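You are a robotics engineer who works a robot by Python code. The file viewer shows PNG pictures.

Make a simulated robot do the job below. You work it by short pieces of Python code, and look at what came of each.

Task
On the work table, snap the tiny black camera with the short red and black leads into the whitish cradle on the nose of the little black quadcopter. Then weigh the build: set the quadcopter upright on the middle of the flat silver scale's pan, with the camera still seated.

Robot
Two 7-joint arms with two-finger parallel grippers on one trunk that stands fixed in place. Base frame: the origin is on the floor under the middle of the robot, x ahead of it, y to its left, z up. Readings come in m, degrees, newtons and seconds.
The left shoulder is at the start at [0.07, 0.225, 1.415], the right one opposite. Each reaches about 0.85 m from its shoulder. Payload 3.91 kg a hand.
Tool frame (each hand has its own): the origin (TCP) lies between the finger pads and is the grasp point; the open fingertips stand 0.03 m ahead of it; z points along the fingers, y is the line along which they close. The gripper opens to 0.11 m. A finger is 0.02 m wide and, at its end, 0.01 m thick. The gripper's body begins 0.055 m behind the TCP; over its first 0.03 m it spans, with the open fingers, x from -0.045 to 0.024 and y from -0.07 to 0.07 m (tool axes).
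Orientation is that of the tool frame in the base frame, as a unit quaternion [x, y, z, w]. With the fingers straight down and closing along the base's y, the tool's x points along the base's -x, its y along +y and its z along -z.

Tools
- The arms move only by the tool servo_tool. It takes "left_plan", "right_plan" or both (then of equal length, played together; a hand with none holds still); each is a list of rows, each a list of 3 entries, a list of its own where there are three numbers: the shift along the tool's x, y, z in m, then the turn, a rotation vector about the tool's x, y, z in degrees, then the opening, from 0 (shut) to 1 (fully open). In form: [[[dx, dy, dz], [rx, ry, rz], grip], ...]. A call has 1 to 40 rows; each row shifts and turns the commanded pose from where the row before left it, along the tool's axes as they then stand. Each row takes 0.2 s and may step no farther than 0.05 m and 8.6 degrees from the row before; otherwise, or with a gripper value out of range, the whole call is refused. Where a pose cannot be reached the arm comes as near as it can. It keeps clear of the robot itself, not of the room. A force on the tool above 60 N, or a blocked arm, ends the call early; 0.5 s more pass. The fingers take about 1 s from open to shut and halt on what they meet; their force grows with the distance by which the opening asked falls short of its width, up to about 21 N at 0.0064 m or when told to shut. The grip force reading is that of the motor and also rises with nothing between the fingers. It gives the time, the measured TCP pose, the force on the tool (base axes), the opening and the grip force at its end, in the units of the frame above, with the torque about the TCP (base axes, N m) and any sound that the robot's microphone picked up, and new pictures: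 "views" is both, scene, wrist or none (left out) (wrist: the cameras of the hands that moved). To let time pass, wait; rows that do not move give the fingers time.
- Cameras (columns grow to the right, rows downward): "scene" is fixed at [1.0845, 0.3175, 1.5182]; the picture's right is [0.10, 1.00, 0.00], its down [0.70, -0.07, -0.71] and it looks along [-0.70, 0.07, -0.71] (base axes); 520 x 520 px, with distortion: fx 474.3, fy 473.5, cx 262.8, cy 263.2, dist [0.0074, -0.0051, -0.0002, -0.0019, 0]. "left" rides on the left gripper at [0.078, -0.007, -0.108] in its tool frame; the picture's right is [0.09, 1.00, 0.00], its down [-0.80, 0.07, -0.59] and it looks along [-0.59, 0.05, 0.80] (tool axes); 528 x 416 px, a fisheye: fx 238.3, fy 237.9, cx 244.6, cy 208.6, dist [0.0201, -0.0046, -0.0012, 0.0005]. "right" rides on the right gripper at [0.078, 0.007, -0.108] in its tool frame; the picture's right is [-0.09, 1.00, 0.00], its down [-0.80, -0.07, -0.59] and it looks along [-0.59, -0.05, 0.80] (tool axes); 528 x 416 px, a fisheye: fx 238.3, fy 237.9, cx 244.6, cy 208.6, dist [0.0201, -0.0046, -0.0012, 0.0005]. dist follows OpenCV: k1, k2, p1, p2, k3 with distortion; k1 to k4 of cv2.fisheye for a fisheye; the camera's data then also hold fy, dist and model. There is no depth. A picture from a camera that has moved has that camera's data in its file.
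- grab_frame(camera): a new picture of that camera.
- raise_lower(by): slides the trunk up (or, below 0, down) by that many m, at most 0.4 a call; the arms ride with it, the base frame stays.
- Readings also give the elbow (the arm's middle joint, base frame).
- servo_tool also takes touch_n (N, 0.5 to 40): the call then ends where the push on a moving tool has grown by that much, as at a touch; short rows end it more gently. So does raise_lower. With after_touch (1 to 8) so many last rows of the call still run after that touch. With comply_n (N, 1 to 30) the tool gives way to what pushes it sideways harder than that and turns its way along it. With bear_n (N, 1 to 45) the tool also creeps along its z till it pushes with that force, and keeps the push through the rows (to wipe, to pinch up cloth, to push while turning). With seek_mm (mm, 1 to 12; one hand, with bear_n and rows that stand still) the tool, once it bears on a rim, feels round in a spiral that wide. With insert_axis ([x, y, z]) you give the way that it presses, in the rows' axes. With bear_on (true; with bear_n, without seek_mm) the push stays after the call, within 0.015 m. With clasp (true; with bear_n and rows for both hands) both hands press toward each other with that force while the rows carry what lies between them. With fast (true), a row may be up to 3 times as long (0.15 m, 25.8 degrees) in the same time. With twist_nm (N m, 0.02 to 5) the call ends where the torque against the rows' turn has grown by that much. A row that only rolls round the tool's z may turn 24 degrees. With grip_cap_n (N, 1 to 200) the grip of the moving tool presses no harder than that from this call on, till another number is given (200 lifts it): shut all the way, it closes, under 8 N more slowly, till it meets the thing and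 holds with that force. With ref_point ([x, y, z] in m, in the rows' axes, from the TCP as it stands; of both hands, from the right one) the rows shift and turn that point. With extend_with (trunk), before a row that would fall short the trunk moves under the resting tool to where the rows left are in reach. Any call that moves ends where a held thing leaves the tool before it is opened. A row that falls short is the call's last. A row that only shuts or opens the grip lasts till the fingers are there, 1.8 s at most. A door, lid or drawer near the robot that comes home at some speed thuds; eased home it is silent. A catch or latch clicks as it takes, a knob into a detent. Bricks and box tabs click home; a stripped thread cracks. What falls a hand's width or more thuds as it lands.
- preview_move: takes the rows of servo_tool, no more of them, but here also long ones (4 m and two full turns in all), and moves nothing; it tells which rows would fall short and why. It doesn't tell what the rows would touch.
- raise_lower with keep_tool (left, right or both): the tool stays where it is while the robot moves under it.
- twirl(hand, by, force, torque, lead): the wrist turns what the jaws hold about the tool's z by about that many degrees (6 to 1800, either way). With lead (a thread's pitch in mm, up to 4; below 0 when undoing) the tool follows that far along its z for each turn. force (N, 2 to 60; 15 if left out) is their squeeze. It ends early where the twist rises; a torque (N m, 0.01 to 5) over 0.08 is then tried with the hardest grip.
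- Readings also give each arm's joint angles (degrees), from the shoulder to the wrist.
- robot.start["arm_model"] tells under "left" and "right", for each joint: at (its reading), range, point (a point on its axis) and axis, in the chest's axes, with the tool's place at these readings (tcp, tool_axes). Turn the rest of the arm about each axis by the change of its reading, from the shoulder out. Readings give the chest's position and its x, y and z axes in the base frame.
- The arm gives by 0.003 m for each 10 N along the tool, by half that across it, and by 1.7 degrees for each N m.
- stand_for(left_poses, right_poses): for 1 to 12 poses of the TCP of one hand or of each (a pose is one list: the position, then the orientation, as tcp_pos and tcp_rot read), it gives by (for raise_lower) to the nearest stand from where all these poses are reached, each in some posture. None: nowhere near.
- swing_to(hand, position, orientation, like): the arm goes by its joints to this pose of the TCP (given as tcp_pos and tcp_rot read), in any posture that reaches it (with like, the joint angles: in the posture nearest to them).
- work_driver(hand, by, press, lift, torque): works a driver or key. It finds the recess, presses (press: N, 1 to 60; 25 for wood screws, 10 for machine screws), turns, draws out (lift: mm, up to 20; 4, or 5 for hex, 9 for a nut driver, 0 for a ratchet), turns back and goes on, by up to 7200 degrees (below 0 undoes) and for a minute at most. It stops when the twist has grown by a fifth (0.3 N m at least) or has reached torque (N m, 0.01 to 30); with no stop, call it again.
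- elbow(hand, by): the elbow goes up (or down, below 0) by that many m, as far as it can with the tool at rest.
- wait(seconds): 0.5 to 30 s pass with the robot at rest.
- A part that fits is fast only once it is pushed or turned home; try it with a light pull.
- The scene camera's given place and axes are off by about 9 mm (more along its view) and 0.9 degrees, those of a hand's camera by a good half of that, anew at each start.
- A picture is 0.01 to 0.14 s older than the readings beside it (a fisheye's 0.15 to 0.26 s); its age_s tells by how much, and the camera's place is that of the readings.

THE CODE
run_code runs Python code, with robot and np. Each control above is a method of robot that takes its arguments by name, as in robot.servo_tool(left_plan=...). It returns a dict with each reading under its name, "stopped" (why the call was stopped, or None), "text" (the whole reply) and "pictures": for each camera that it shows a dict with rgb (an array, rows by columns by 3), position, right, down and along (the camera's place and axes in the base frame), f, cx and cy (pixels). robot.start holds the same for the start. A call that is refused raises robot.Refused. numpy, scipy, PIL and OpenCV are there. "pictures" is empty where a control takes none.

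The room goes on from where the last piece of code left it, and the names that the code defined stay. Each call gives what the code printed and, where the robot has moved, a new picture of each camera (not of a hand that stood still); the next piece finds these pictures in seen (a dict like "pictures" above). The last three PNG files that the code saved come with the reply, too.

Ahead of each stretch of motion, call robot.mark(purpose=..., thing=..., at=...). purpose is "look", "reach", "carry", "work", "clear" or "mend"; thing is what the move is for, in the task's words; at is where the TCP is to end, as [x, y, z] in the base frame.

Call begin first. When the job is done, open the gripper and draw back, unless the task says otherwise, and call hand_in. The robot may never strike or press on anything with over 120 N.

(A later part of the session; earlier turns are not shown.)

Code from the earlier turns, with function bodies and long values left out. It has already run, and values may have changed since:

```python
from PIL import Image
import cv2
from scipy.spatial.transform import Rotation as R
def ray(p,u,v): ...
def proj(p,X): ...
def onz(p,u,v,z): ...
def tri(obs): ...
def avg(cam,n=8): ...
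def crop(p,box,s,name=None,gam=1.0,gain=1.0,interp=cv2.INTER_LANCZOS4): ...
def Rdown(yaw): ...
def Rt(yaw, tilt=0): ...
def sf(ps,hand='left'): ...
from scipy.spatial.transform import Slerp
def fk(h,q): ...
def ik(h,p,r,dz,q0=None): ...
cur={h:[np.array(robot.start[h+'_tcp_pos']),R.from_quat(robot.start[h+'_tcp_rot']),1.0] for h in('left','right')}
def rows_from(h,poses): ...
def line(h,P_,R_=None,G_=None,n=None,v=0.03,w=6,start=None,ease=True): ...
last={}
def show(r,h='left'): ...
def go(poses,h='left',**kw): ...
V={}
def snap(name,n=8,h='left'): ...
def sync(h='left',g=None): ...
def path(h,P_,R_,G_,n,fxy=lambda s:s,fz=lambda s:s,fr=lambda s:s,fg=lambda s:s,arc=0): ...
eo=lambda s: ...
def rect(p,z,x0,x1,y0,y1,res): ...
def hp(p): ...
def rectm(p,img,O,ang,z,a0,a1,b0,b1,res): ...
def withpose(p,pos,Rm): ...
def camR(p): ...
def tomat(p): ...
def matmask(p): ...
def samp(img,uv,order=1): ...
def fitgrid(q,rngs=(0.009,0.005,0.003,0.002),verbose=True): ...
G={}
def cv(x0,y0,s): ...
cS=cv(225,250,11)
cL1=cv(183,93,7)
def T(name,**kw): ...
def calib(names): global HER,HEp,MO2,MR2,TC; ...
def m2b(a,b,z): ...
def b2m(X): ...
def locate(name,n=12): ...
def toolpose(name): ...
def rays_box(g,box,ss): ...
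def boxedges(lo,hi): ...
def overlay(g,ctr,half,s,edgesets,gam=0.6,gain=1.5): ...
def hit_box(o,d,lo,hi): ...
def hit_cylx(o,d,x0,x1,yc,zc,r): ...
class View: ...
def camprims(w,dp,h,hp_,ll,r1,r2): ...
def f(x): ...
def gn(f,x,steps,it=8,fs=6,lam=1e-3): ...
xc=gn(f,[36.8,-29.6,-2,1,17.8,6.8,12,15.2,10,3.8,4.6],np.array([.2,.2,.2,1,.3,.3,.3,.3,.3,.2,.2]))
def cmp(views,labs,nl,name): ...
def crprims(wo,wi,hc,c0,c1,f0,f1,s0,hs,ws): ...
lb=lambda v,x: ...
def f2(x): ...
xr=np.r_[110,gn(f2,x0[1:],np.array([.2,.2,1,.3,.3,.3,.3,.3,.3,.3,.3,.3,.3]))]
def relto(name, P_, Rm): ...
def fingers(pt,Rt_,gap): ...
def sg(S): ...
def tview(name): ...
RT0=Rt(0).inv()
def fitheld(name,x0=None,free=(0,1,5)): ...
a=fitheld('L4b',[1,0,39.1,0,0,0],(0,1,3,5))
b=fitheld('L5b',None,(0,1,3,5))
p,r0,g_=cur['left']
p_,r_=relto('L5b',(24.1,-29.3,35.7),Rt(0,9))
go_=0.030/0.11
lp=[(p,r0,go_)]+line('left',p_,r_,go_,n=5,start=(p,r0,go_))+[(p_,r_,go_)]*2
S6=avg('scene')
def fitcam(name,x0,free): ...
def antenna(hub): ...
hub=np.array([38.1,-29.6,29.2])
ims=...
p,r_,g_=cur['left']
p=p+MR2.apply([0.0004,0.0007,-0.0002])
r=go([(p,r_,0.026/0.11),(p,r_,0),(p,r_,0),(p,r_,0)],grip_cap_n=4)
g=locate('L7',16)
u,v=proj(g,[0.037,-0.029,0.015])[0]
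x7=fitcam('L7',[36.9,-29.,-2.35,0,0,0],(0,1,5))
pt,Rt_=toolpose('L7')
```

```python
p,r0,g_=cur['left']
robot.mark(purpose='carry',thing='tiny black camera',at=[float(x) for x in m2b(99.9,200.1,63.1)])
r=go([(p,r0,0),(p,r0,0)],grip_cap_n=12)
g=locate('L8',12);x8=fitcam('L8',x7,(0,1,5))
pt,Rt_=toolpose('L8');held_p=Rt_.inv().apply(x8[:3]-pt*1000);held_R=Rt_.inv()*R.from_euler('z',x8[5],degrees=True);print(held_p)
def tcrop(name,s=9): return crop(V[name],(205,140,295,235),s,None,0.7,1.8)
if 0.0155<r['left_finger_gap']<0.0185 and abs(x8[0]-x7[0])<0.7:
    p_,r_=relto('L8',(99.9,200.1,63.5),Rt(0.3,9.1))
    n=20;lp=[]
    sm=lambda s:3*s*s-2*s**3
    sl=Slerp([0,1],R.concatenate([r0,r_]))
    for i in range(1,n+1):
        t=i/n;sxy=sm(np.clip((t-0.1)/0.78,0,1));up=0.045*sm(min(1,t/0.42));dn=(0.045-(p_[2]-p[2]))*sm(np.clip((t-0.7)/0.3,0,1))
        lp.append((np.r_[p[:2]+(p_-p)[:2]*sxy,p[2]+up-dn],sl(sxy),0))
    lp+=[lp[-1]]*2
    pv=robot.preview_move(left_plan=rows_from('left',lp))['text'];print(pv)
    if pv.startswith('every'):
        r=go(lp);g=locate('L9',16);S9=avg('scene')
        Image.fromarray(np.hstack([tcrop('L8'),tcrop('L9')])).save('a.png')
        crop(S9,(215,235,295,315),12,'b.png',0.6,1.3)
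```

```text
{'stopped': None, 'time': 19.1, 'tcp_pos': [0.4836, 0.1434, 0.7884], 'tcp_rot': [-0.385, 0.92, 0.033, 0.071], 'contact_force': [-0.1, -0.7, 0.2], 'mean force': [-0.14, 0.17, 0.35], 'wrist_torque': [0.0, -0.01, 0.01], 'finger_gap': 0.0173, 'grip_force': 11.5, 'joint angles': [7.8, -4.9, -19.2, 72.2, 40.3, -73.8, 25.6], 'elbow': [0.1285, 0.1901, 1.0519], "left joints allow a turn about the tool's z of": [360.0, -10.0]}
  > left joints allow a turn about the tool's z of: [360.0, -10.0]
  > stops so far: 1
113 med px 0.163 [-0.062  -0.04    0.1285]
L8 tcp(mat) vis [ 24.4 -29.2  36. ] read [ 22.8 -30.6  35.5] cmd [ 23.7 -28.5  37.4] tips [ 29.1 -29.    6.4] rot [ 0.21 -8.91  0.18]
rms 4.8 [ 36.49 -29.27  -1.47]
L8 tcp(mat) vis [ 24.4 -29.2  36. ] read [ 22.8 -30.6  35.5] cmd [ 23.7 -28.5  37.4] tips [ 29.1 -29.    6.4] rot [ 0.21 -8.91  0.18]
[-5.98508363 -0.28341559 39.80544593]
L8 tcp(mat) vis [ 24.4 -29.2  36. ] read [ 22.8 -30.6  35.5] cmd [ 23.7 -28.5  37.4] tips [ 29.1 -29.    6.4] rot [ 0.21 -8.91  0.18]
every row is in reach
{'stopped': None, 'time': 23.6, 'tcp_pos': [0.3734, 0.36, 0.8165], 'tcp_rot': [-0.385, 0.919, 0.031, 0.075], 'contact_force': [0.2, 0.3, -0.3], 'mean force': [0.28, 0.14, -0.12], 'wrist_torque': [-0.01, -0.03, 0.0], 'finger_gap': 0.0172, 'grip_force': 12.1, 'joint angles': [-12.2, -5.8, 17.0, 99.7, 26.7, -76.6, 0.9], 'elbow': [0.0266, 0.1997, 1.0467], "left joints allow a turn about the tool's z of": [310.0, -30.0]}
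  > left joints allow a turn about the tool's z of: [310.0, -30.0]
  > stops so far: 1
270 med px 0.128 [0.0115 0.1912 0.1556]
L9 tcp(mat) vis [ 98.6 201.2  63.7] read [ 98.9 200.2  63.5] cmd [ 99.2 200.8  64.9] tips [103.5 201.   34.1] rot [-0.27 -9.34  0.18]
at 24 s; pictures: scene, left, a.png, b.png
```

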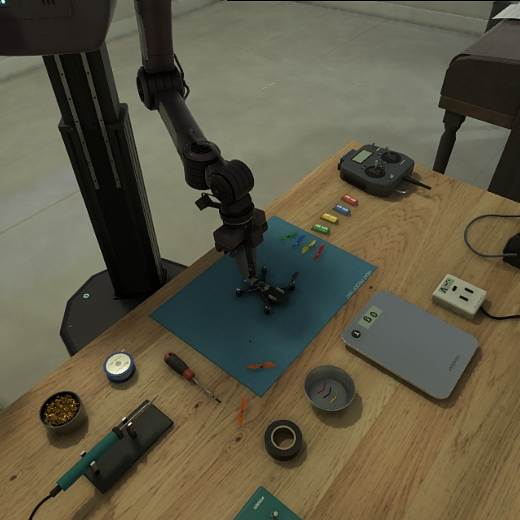

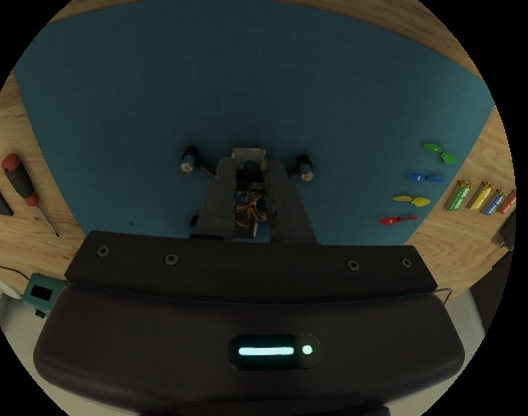

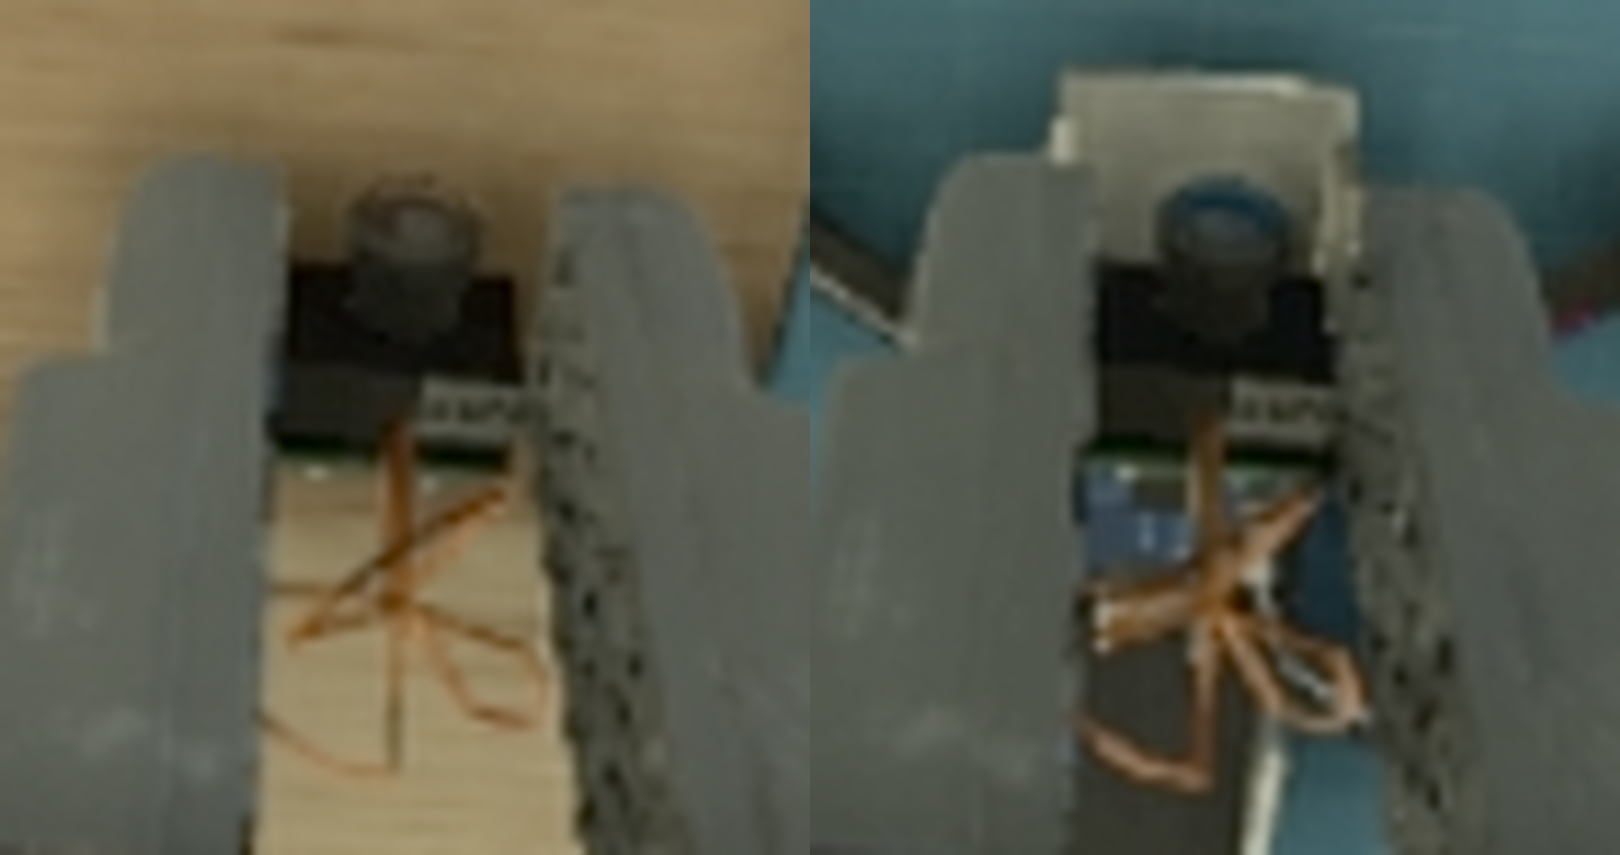

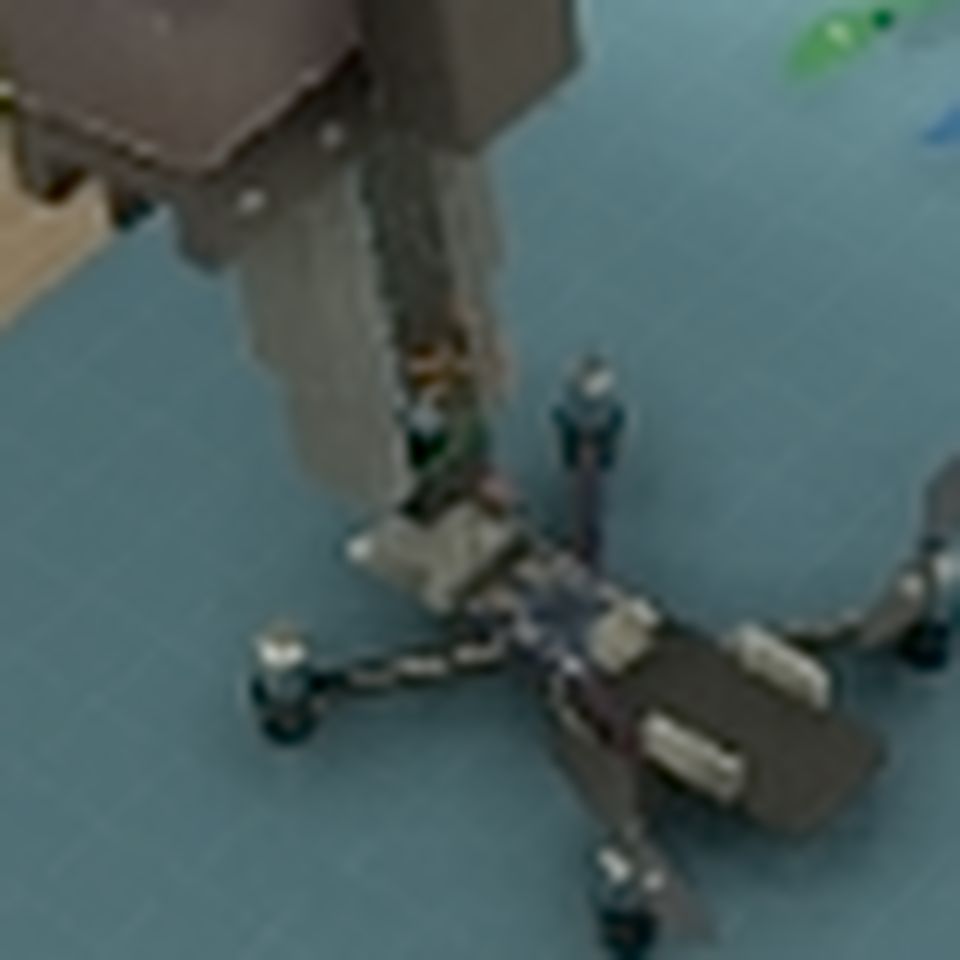

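```python
def heldpose(name):
    pt,Rt_=toolpose(name);c=pt*1000+Rt_.apply(held_p);print('held at',c.round(2),(Rt_*held_R).as_euler('xyz',degrees=True).round(2));return c
c=heldpose('L9')
Rw=Rt(0.8,9.0);want=np.array([112.0,200.05,21.0])
p_,r_=relto('L9',want-Rw.apply(held_p),Rw)
lp=path('left',p_,r_,0,3,fxy=eo,fr=eo);lp+=[lp[-1]]*2
robot.mark(purpose='carry',thing='tiny black camera',at=[float(x) for x in m2b(*(want-Rw.apply(held_p)))])
r=go(lp);g=locate('L10',16);c=heldpose('L10')
Ecr=[(a+xr[:3],b+xr[:3]) for k,args,l in crprims(*xr[4:])[:4] for a,b in boxedges(*args)]
Eh=boxedges(c+[-3.45,-9,0],c+[4.5,9,12.6])
Image.fromarray(overlay(g,(110,200,20),32,16,[(Ecr,(255,255,0)),(Eh,(0,255,255))])).save('a.png')
```

```text
L9 tcp(mat) vis [ 98.6 201.2  63.7] read [ 98.9 200.2  63.5] cmd [ 99.2 200.8  64.9] tips [103.5 201.   34.1] rot [-0.27 -9.34  0.18]
held at [111.   200.73  25.37] [-0.46 -0.44 -1.54]
L9 tcp(mat) vis [ 98.6 201.2  63.7] read [ 98.9 200.2  63.5] cmd [ 99.2 200.8  64.9] tips [103.5 201.   34.1] rot [-0.27 -9.34  0.18]
{'stopped': None, 'time': 24.7, 'tcp_pos': [0.3749, 0.3609, 0.8123], 'tcp_rot': [-0.39, 0.918, 0.032, 0.071], 'contact_force': [-0.3, -0.3, -0.1], 'mean force': [0.11, 0.22, -0.51], 'wrist_torque': [0.0, 0.01, 0.02], 'finger_gap': 0.0172, 'grip_force': 11.7, 'joint angles': [-11.5, -5.2, 16.5, 98.3, 27.2, -76.5, 1.5], 'elbow': [0.0299, 0.2053, 1.0474], "left joints allow a turn about the tool's z of": [310.0, -30.0]}
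  > left joints allow a turn about the tool's z of: [310.0, -30.0]
  > stops so far: 1
267 med px 0.118 [0.0136 0.1884 0.1517]
L10 tcp(mat) vis [100.1 199.8  59.3] read [100.6 199.8  59.3] cmd [100.5 199.8  60.6] tips [104.7 200.   29.7] rot [ 0.2  -8.98  0.6 ]
L10 tcp(mat) vis [100.1 199.8  59.3] read [100.6 199.8  59.3] cmd [100.5 199.8  60.6] tips [104.7 200.   29.7] rot [ 0.2  -8.98  0.6 ]
held at [112.18 199.81  20.93] [-0.01 -0.08 -1.05]
at 25 s; pictures: scene, left, a.png
```

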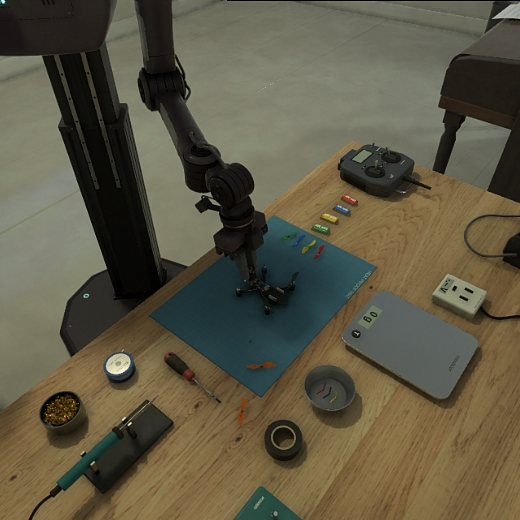

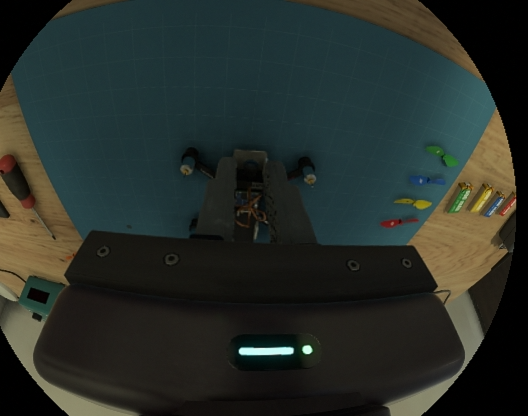

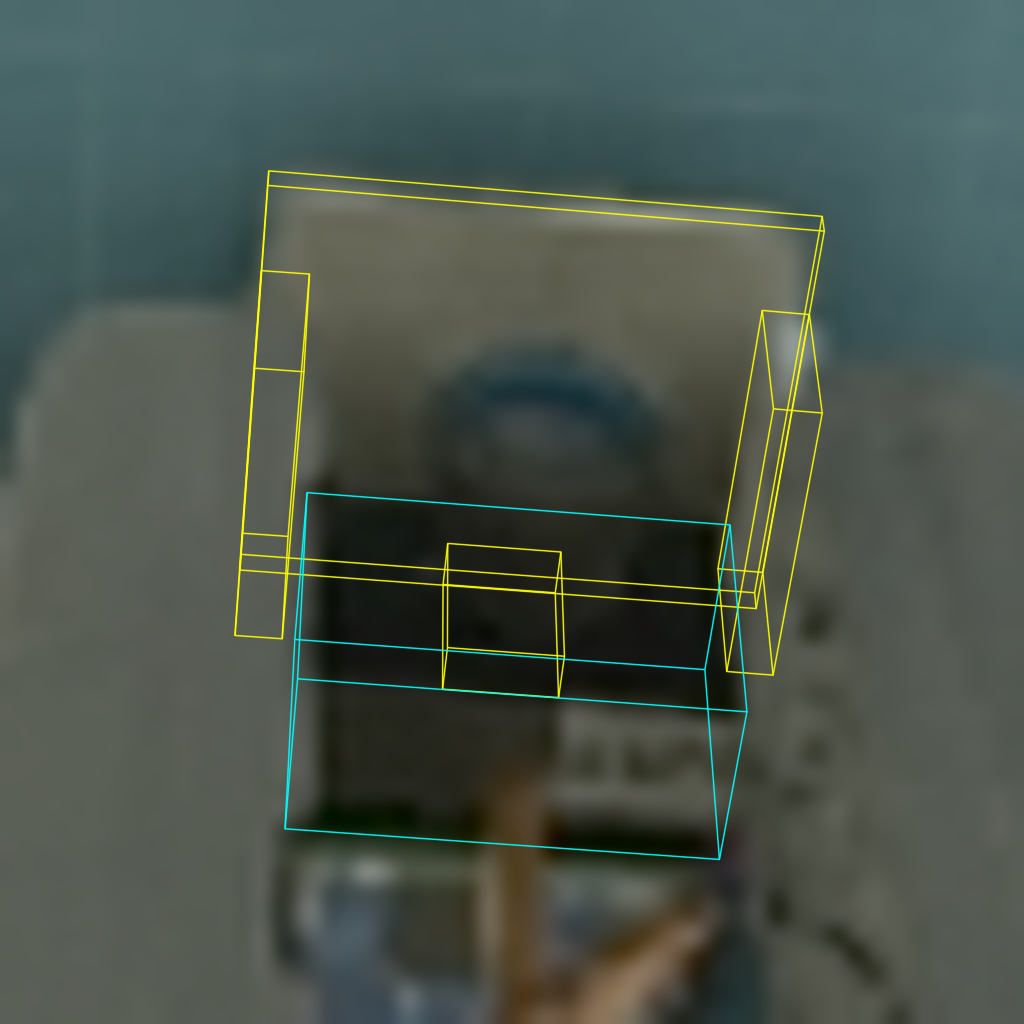

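```python
p,r_,g_=cur['left']
robot.mark(purpose='work',thing='tiny black camera into the whitish cradle',at=[float(x) for x in m2b(100,199.9,50.5)])
lp=[(p+MR2.apply([-0.0001,0.0001,-0.001*i]),r_,0) for i in range(1,11)]
r=go(lp,touch_n=3);g=locate('L11',16);c=heldpose('L11')
Eh=boxedges(c+[-3.45,-9,0],c+[4.5,9,12.6])
Image.fromarray(overlay(g,(110,200,20),32,16,[(Ecr,(255,255,0)),(Eh,(0,255,255))])).save('a.png')
Image.fromarray(np.hstack([tcrop('L10'),tcrop('L11')])).save('b.png')
```

```text
{'stopped': "stopped in row 10 (left hand): the force on the tool changed by as much as was asked; the commanded pose now lies on the row's line, as far along as the tool got", 'time': 27.1, 'tcp_pos': [0.3748, 0.3601, 0.8056], 'tcp_rot': [-0.388, 0.918, 0.032, 0.072], 'contact_force': [-0.1, 0.3, -0.4], 'wrist_torque': [-0.02, -0.01, -0.02], 'finger_gap': 0.0172, 'grip_force': 11.9, 'joint angles': [-11.2, -6.0, 17.4, 97.1, 26.5, -75.2, 1.3], 'elbow': [0.0319, 0.2019, 1.0483], "left joints allow a turn about the tool's z of": [310.0, -30.0]}
  > left joints allow a turn about the tool's z of: [310.0, -30.0]
  > heard: snap
  > stops so far: 1
  > stopped in row 10 (left hand): the force on the tool changed by as much as was asked; the commanded pose now lies on the row's line, as far along as the tool got
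258 med px 0.11 [0.0132 0.1895 0.1444]
L11 tcp(mat) vis [ 99.6 200.8  51.9] read [100.  199.3  52.6] cmd [100.4 199.9  50.6] tips [104.2 201.   22.3] rot [ 0.17 -8.92  0.57]
L11 tcp(mat) vis [ 99.6 200.8  51.9] read [100.  199.3  52.6] cmd [100.4 199.9  50.6] tips [104.2 201.   22.3] rot [ 0.17 -8.92  0.57]
held at [111.65 200.79  13.55] [-0.04 -0.02 -1.09]
at 27 s; pictures: scene, left, a.png, b.png
```

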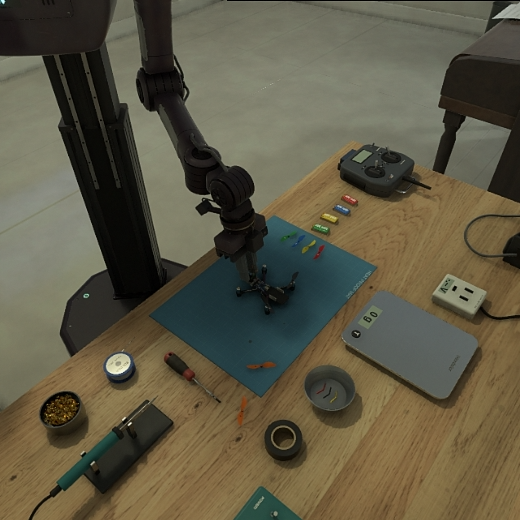

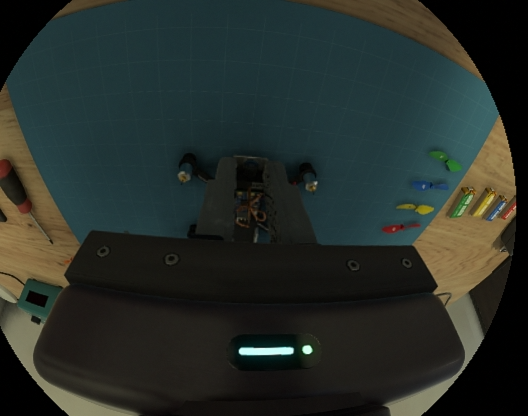

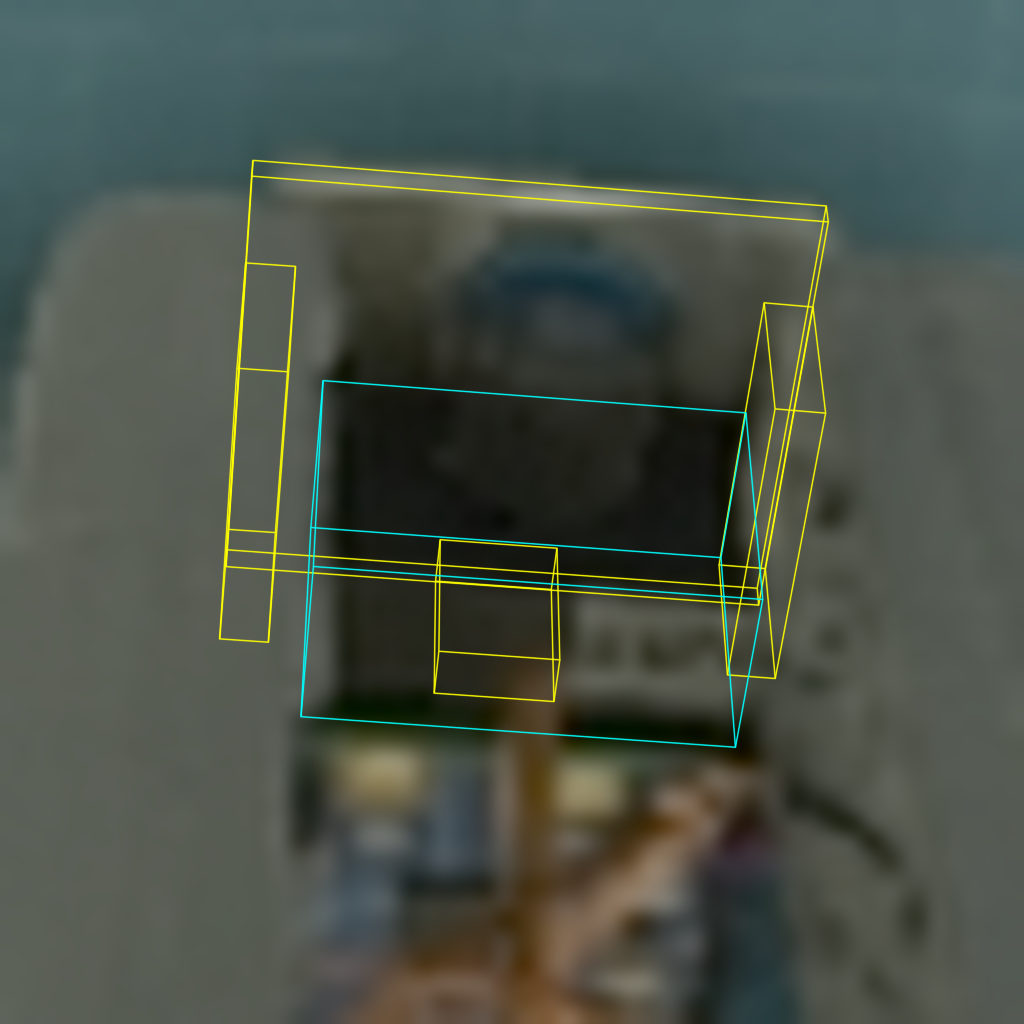

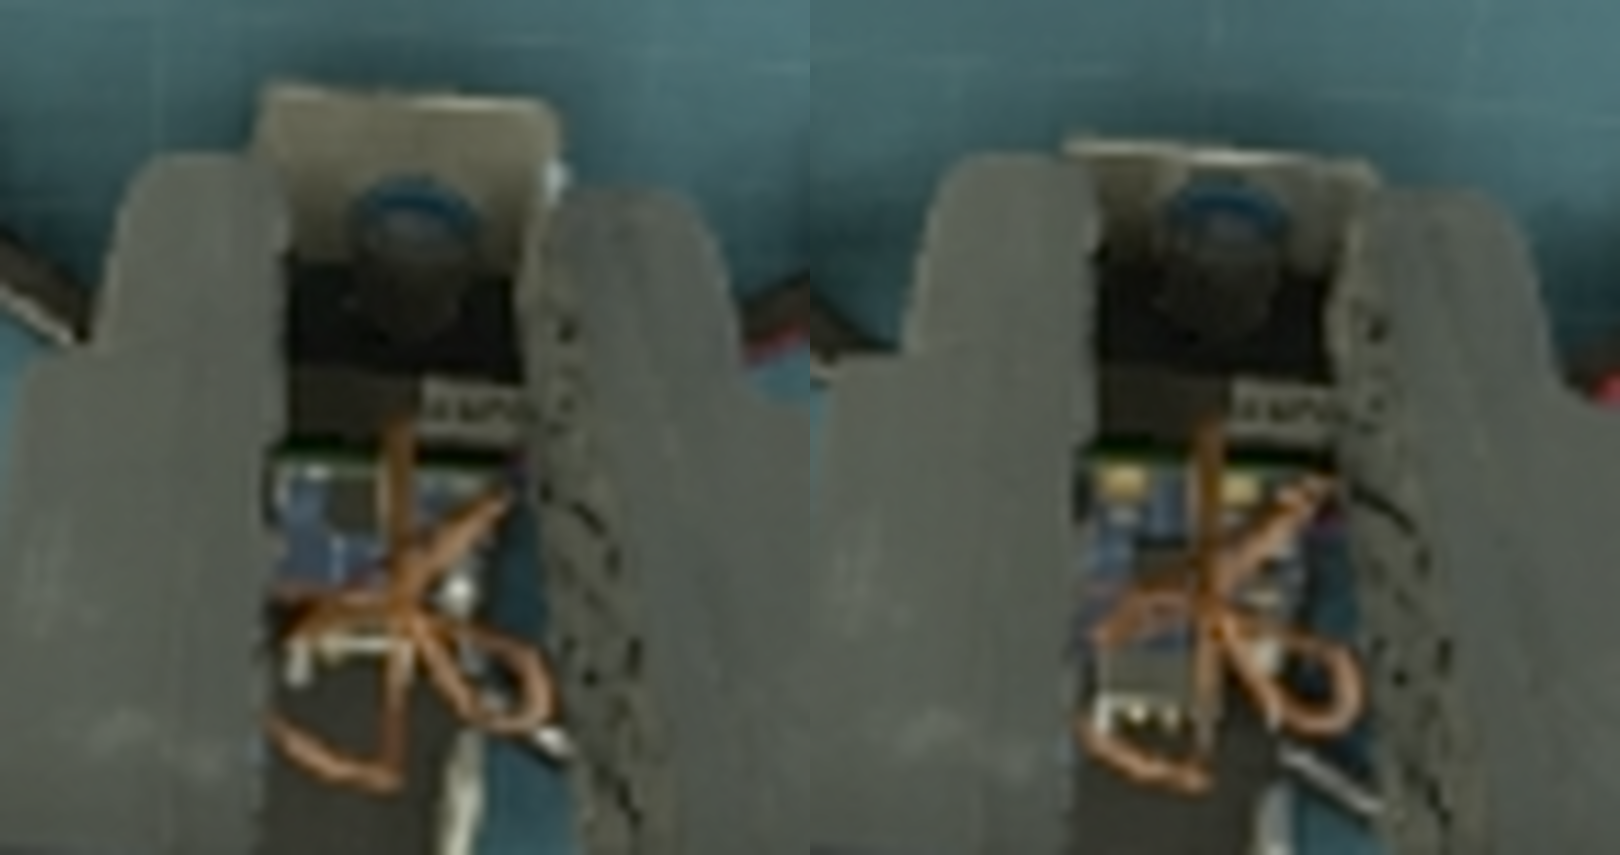

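```python
S11=avg('scene')
cur['left'][0]=cur['left'][0]+[0,0,0.0026]
p,r_,g_=cur['left']
robot.mark(purpose='work',thing='tiny black camera in the whitish cradle (light pull)',at=[float(x) for x in m2b(99.8,200.3,56)])
lp=[(p+[0,0,0.001*min(i,4)],r_,0) for i in range(1,9)]
r=go(lp);g=locate('L12',16);c=heldpose('L12');S12=avg('scene')
def wide(n): return crop(V[n],(165,135,335,250),7,None,0.7,1.8)
Image.fromarray(np.vstack([wide('L11'),wide('L12')])).save('a.png')
Image.fromarray(np.hstack([crop(S,(225,245,310,325),6,None,0.6,1.3) for S in (S9,S11,S12)])).save('b.png')
def goldc(g,X,rad=5):
    u,v=proj(g,np.array(X)/1000)[0]
    for it in range(3):
        x0,y0=int(round(u))-rad,int(round(v))-rad;im=g['rgb'][y0:y0+2*rad+1,x0:x0+2*rad+1];w=im[...,0]-im[...,2];w=np.maximum(w-0.5*w.max(),0)
        yy,xx=np.mgrid[:2*rad+1,:2*rad+1];u=x0+(w*xx).sum()/w.sum();v=y0+(w*yy).sum()/w.sum()
    return u,v
for n in ('L9','L10','L11','L12'):
    dz=4 if n=='L12' else 0
    uv=[goldc(G[n],(111.2,b,22.5+dz)) for b in (157,243.2)];X=[onz(G[n],*q,0.0225)*1000 for q in uv];print(n,np.round(uv,2).tolist(),np.round(X,2).tolist(),np.linalg.norm(X[0]-X[1]))
```

```text
{'stopped': None, 'time': 28.8, 'tcp_pos': [0.374, 0.3599, 0.8088], 'tcp_rot': [-0.388, 0.918, 0.032, 0.07], 'contact_force': [-0.5, 0.2, -0.4], 'mean force': [-0.03, -0.11, -0.32], 'wrist_torque': [-0.02, 0.01, -0.02], 'finger_gap': 0.0172, 'grip_force': 11.5, 'joint angles': [-11.4, -5.7, 17.1, 97.7, 26.8, -75.8, 1.4], 'elbow': [0.0336, 0.1984, 1.0471], "left joints allow a turn about the tool's z of": [310.0, -30.0]}
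  > left joints allow a turn about the tool's z of: [310.0, -30.0]
  > stops so far: 1
262 med px 0.115 [0.0133 0.1892 0.1476]
L12 tcp(mat) vis [ 99.7 200.6  55.2] read [ 99.3 199.7  55.8] cmd [100.3 199.9  57.2] tips [104.3 200.7  25.6] rot [ 0.16 -8.93  0.59]
L12 tcp(mat) vis [ 99.7 200.6  55.2] read [ 99.3 199.7  55.8] cmd [100.3 199.9  57.2] tips [104.3 200.7  25.6] rot [ 0.16 -8.93  0.59]
held at [111.77 200.56  16.8 ] [-0.04 -0.03 -1.06]
L9 [[185.39, 168.82], [307.33, 177.45]] [[112.63, 156.32, 22.5], [112.43, 243.68, 22.5]] 87.3599459596209
L10 [[185.12, 171.27], [310.09, 180.48]] [[112.68, 156.29, 22.5], [112.6, 243.87, 22.5]] 87.58240264805843
L11 [[182.43, 177.99], [312.1, 187.93]] [[112.22, 156.85, 22.5], [112.72, 244.94, 22.5]] 88.09887830617126
L12 [[182.75, 178.34], [312.01, 187.75]] [[115.29, 155.96, 22.5], [115.31, 246.08, 22.5]] 90.1270909965188
at 29 s; pictures: scene, left, a.png, b.png
```

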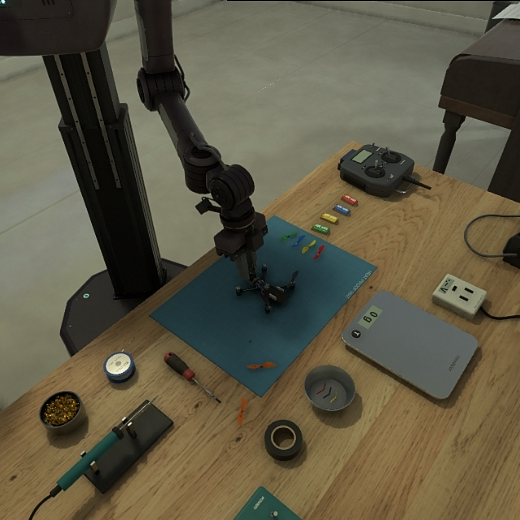

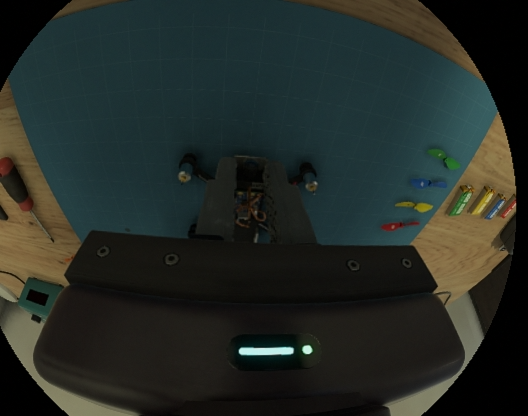

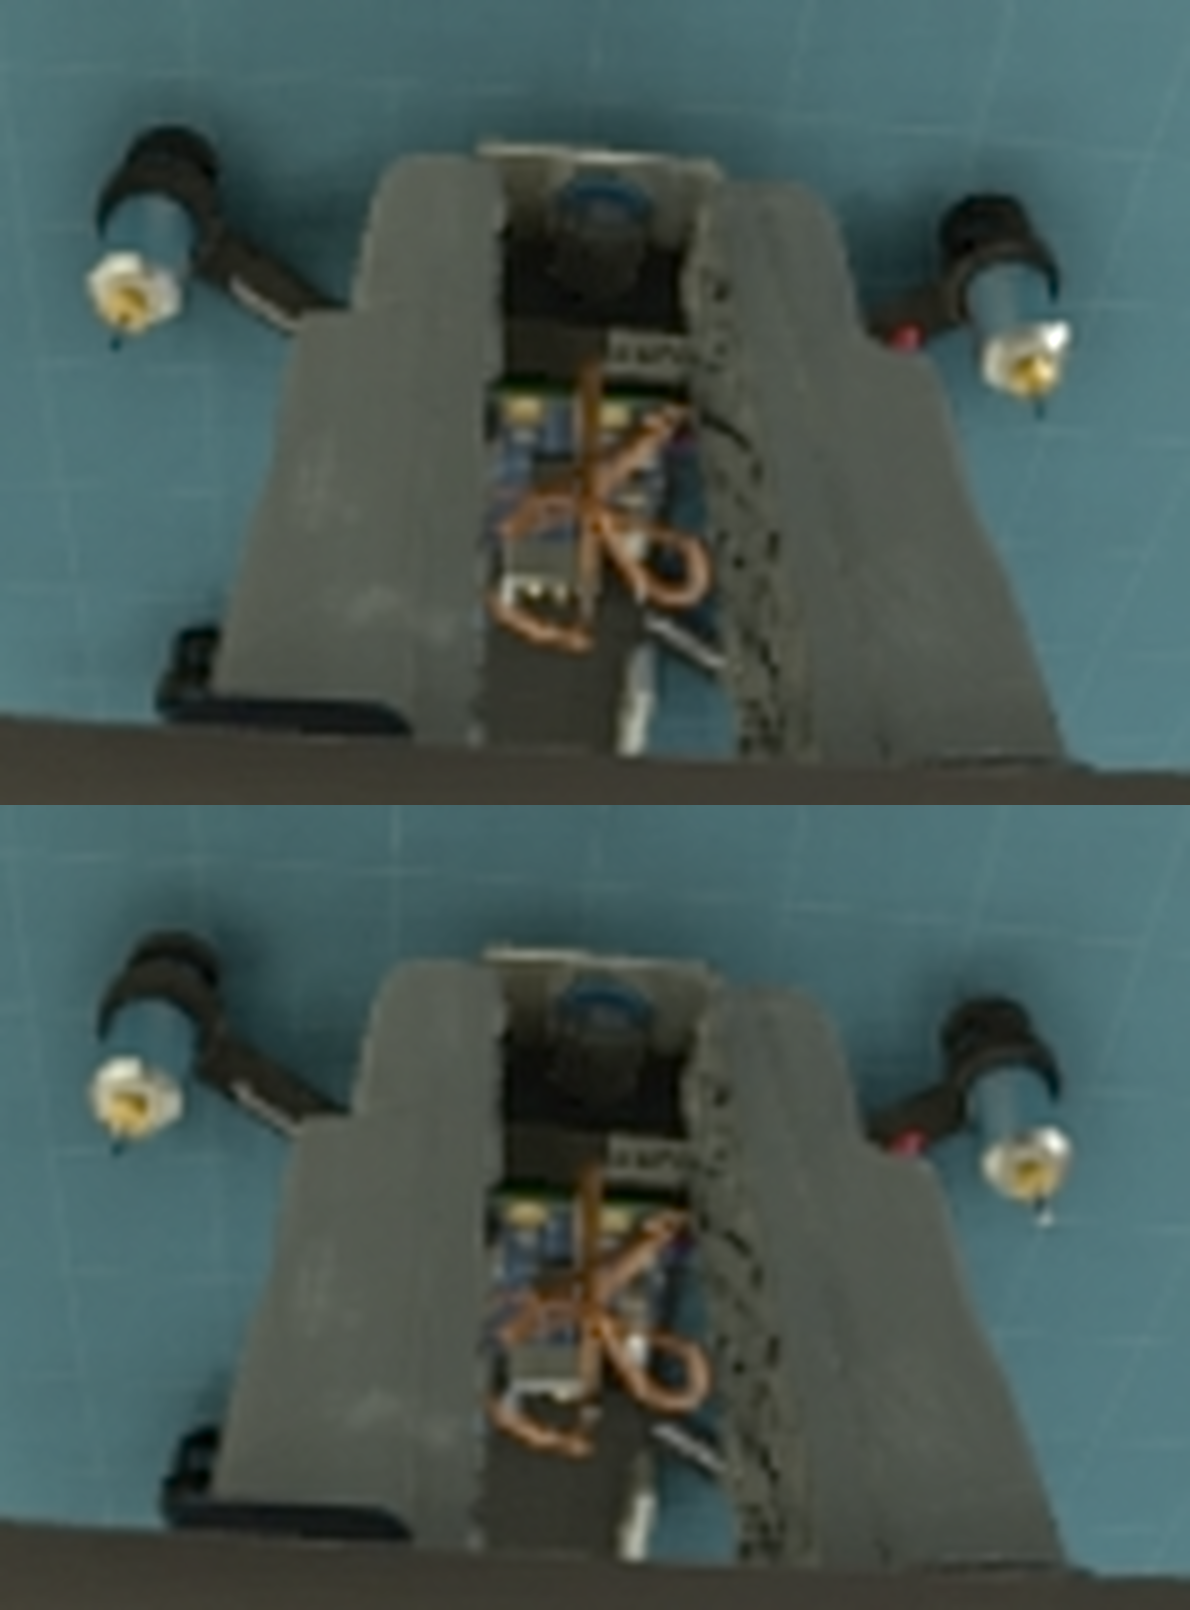

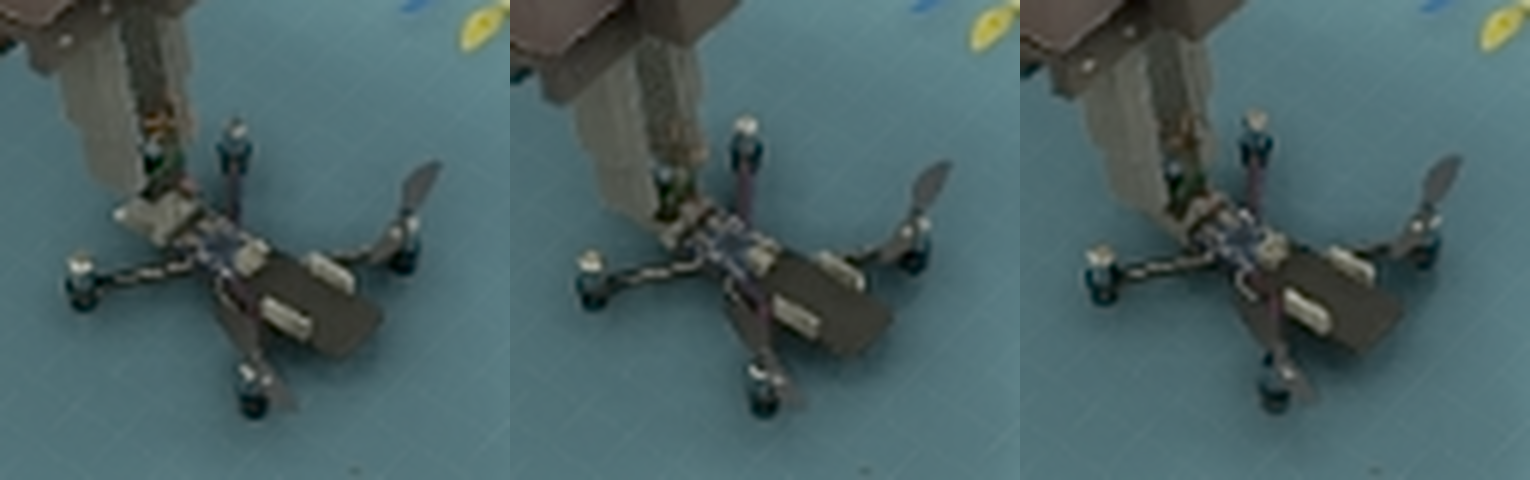

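```python
XT=T('T',S0=(355.7,333.7),L0=(319.7,214.9))
zs=XT[2]
ims=[np.clip(rectm(G[k],G[k]['rgb'],(0,0),0,zs,0.29,0.57,0.14,0.40,0.0004)*1.4,0,255).astype(np.uint8) for k in ('S0','L0')]
Image.fromarray(np.hstack(ims)).save('a.png')
im=ims[0].astype(float);m=((im[...,2]>im[...,0]*0.9)&(im[...,0]>85)).astype(np.uint8)
m=cv2.morphologyEx(m,cv2.MORPH_OPEN,np.ones((5,5),np.uint8))
cs,_=cv2.findContours(m,cv2.RETR_EXTERNAL,cv2.CHAIN_APPROX_NONE);cc=max(cs,key=cv2.contourArea);rc=cv2.minAreaRect(cc)
SC=np.array([290+rc[0][1]*0.4,140+rc[0][0]*0.4,zs*1000]);print(SC,np.array(rc[1])*0.4,rc[2],m2b(*SC))
T('m3',S0=cS(757,355),L0=(273.3,130.3),L1=cL1(752,742))
print(onz(G['L1'],*cL1(492,772),0.011)*1000)
```

```text
T [364.8 214.7  16.2] [[0.0, -0.0], [-0.0, -0.0]]
[451.         268.4         16.17677515] [218.  165.6] 90.0 [0.57288318 0.65796622 0.76886101]
m3 [188.9 243.7  20. ] [[-1.3, 0.7], [1.0, -0.2], [1.0, 1.3]]
[203.05079168 199.99134661  11.        ]
at 29 s; pictures: a.png
```

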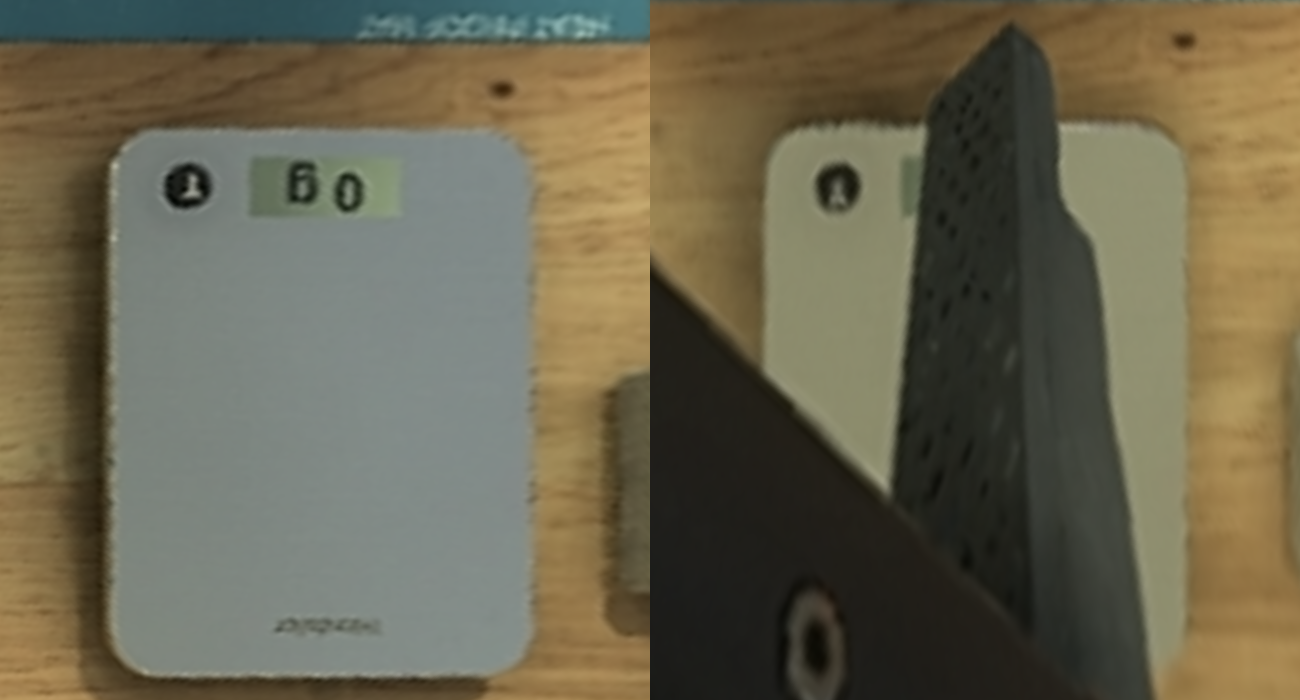

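```python
print(last['chest position'],last['trunk travel left (down, up)'])
pH,rH=relto('L12',(406.7,268.4,80),Rt(0.6,8.93));pD,_=relto('L12',(406.7,268.4,66),Rt(0.6,8.93))
print(pH,pD)
q0=last['left_joint angles']
for dz in (-0.072,-0.15,-0.18,-0.2,-0.22,-0.25,-0.28):
    print(dz,ik('left',m2b(406.7,268.4,66),rH,dz,q0),ik('left',m2b(100,200,70),rH,dz,q0)[:2],ik('left',m2b(210,225,82),rH,dz,q0))
print(sf([(m2b(406.7,268.4,66),rH)]))
```

```text
[0.0029, -0.0002, 1.344] [-0.84, 0.1]
L12 tcp(mat) vis [ 99.7 200.6  55.2] read [ 99.3 199.7  55.8] cmd [100.3 199.9  57.2] tips [104.3 200.7  25.6] rot [ 0.16 -8.93  0.59]
L12 tcp(mat) vis [ 99.7 200.6  55.2] read [ 99.3 199.7  55.8] cmd [100.3 199.9  57.2] tips [104.3 200.7  25.6] rot [ 0.16 -8.93  0.59]
[0.54274383 0.62650899 0.83473674] [0.54272327 0.62650785 0.82073676]
-0.072 (array([ 48.,  32.,  24.,   7.,  -0., -51.,   6.]), np.float64(14.1), array([0.268, 0.392, 1.192])) (array([-12.,  -5.,  16., 100.,  28., -78.,   2.]), np.float64(0.0)) (array([  5.,   2.,  28.,  84.,  20., -80.,  -3.]), np.float64(0.0), array([0.113, 0.243, 1.047]))
-0.15 (array([ 42.,  28.,  30.,  32.,   8., -72.,  -2.]), np.float64(0.0), array([0.256, 0.374, 1.083])) (array([-14.,   4.,  11., 113.,  29., -92.,   8.]), np.float64(0.0)) (array([  3.,   6.,  24.,  96.,  24., -93.,  -2.]), np.float64(0.0), array([0.105, 0.267, 0.97 ]))
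-0.18 (array([ 40.,  27.,  30.,  40.,  10., -78.,  -3.]), np.float64(0.0), array([0.252, 0.369, 1.045])) (array([-14.,   6.,  11., 117.,  27., -97.,  11.]), np.float64(0.0)) (array([  3.,   9.,  23., 100.,  24., -98.,  -0.]), np.float64(0.0), array([0.105, 0.278, 0.942]))
-0.2 (array([ 40.,  27.,  30.,  44.,  11., -81.,  -4.]), np.float64(0.0), array([0.251, 0.369, 1.024])) (array([ -14.,    8.,   11.,  119.,   26., -101.,   13.]), np.float64(0.0)) (array([   4.,   10.,   22.,  102.,   24., -102.,    0.]), np.float64(0.0), array([0.106, 0.285, 0.924]))
-0.22 (array([ 39.,  27.,  29.,  47.,  12., -85.,  -5.]), np.float64(0.0), array([0.251, 0.369, 1.003])) (array([ -13.,    9.,   11.,  122.,   25., -104.,   14.]), np.float64(0.0)) (array([   4.,   12.,   22.,  104.,   23., -105.,    1.]), np.float64(0.0), array([0.109, 0.293, 0.906]))
-0.25 (array([ 40.,  27.,  28.,  51.,  13., -89.,  -5.]), np.float64(0.0), array([0.251, 0.371, 0.975])) (array([ -12.,   11.,   12.,  125.,   23., -109.,   16.]), np.float64(0.0)) (array([   5.,   14.,   22.,  106.,   22., -110.,    3.]), np.float64(0.0), array([0.115, 0.304, 0.879]))
-0.28 (array([ 40.,  28.,  26.,  54.,  14., -93.,  -6.]), np.float64(0.0), array([0.252, 0.375, 0.949])) (array([  -9.,   12.,   13.,  127.,   21., -115.,   17.]), np.float64(0.0)) (array([   7.,   16.,   22.,  109.,   21., -114.,    4.]), np.float64(0.0), array([0.124, 0.314, 0.854]))
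-0.3
at 29 s; pictures: scene
```

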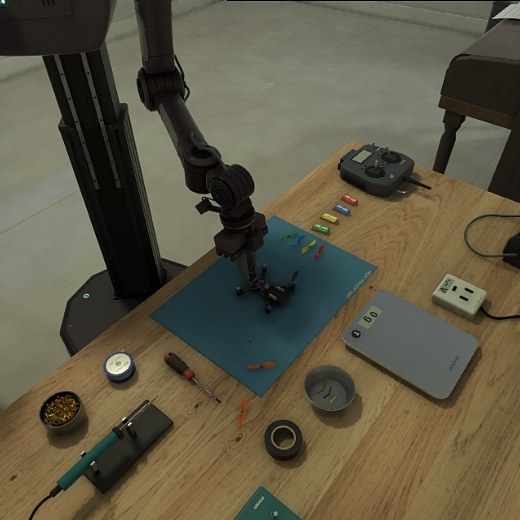

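```python
robot.mark(purpose='carry',thing='little black quadcopter',at=[float(x) for x in m2b(406.7,268.4,66.8)])
p_,r_=relto('L12',(180,218,78),Rt(0.6,8.93))
lp=path('left',p_,r_,0,10,fz=eo,fxy=lambda s:s**1.3)
pv=robot.preview_move(left_plan=rows_from('left',lp))['text'];print(pv)
if pv.startswith('every'):
    r=go(lp);g=locate('L13',6)
    if r['stopped'] is None:
        r=robot.raise_lower(by=-0.09,keep_tool='left');show(r);g=locate('L14',8)
        Image.fromarray(np.vstack([wide('L12'),wide('L14')])).save('a.png')
```

```text
L12 tcp(mat) vis [ 99.7 200.6  55.2] read [ 99.3 199.7  55.8] cmd [100.3 199.9  57.2] tips [104.3 200.7  25.6] rot [ 0.16 -8.93  0.59]
every row is in reach
{'stopped': None, 'time': 31.2, 'tcp_pos': [0.4201, 0.4297, 0.8302], 'tcp_rot': [-0.388, 0.918, 0.032, 0.07], 'contact_force': [0.6, 0.0, -1.0], 'wrist_torque': [-0.03, 0.0, 0.01], 'finger_gap': 0.0172, 'grip_force': 11.2, 'joint angles': [0.1, -0.3, 25.1, 89.3, 22.4, -80.2, -1.6], 'elbow': [0.0882, 0.2317, 1.0473], "left joints allow a turn about the tool's z of": [300.0, -100.0]}
  > left joints allow a turn about the tool's z of: [300.0, -100.0]
  > stops so far: 1
288 med px 0.111 [0.0934 0.2054 0.1712]
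L13 tcp(mat) vis [179.6 216.9  78.5] read [181.3 216.2  77.3] cmd [180.7 217.3  80. ] tips [184.1 217.   48.9] rot [ 0.17 -8.81  0.65]
{'stopped': None, 'time': 33.3, 'tcp_pos': [0.4188, 0.4303, 0.8309], 'tcp_rot': [-0.388, 0.918, 0.032, 0.07], 'contact_force': [-0.4, 0.3, -0.3], 'wrist_torque': [0.01, 0.0, -0.02], 'finger_gap': 0.0172, 'grip_force': 11.8, 'joint angles': [-2.0, 6.0, 20.5, 102.8, 24.3, -95.5, 1.9], 'elbow': [0.0788, 0.2632, 0.954]}
  > stops so far: 1
289 med px 0.123 [0.0945 0.2061 0.1712]
L14 tcp(mat) vis [180.7 217.6  78.6] read [180.8 217.5  78. ] cmd [180.7 217.3  80. ] tips [185.2 217.7  48.9] rot [ 0.19 -8.8   0.64]
at 33 s; pictures: scene, right, left, a.png
```

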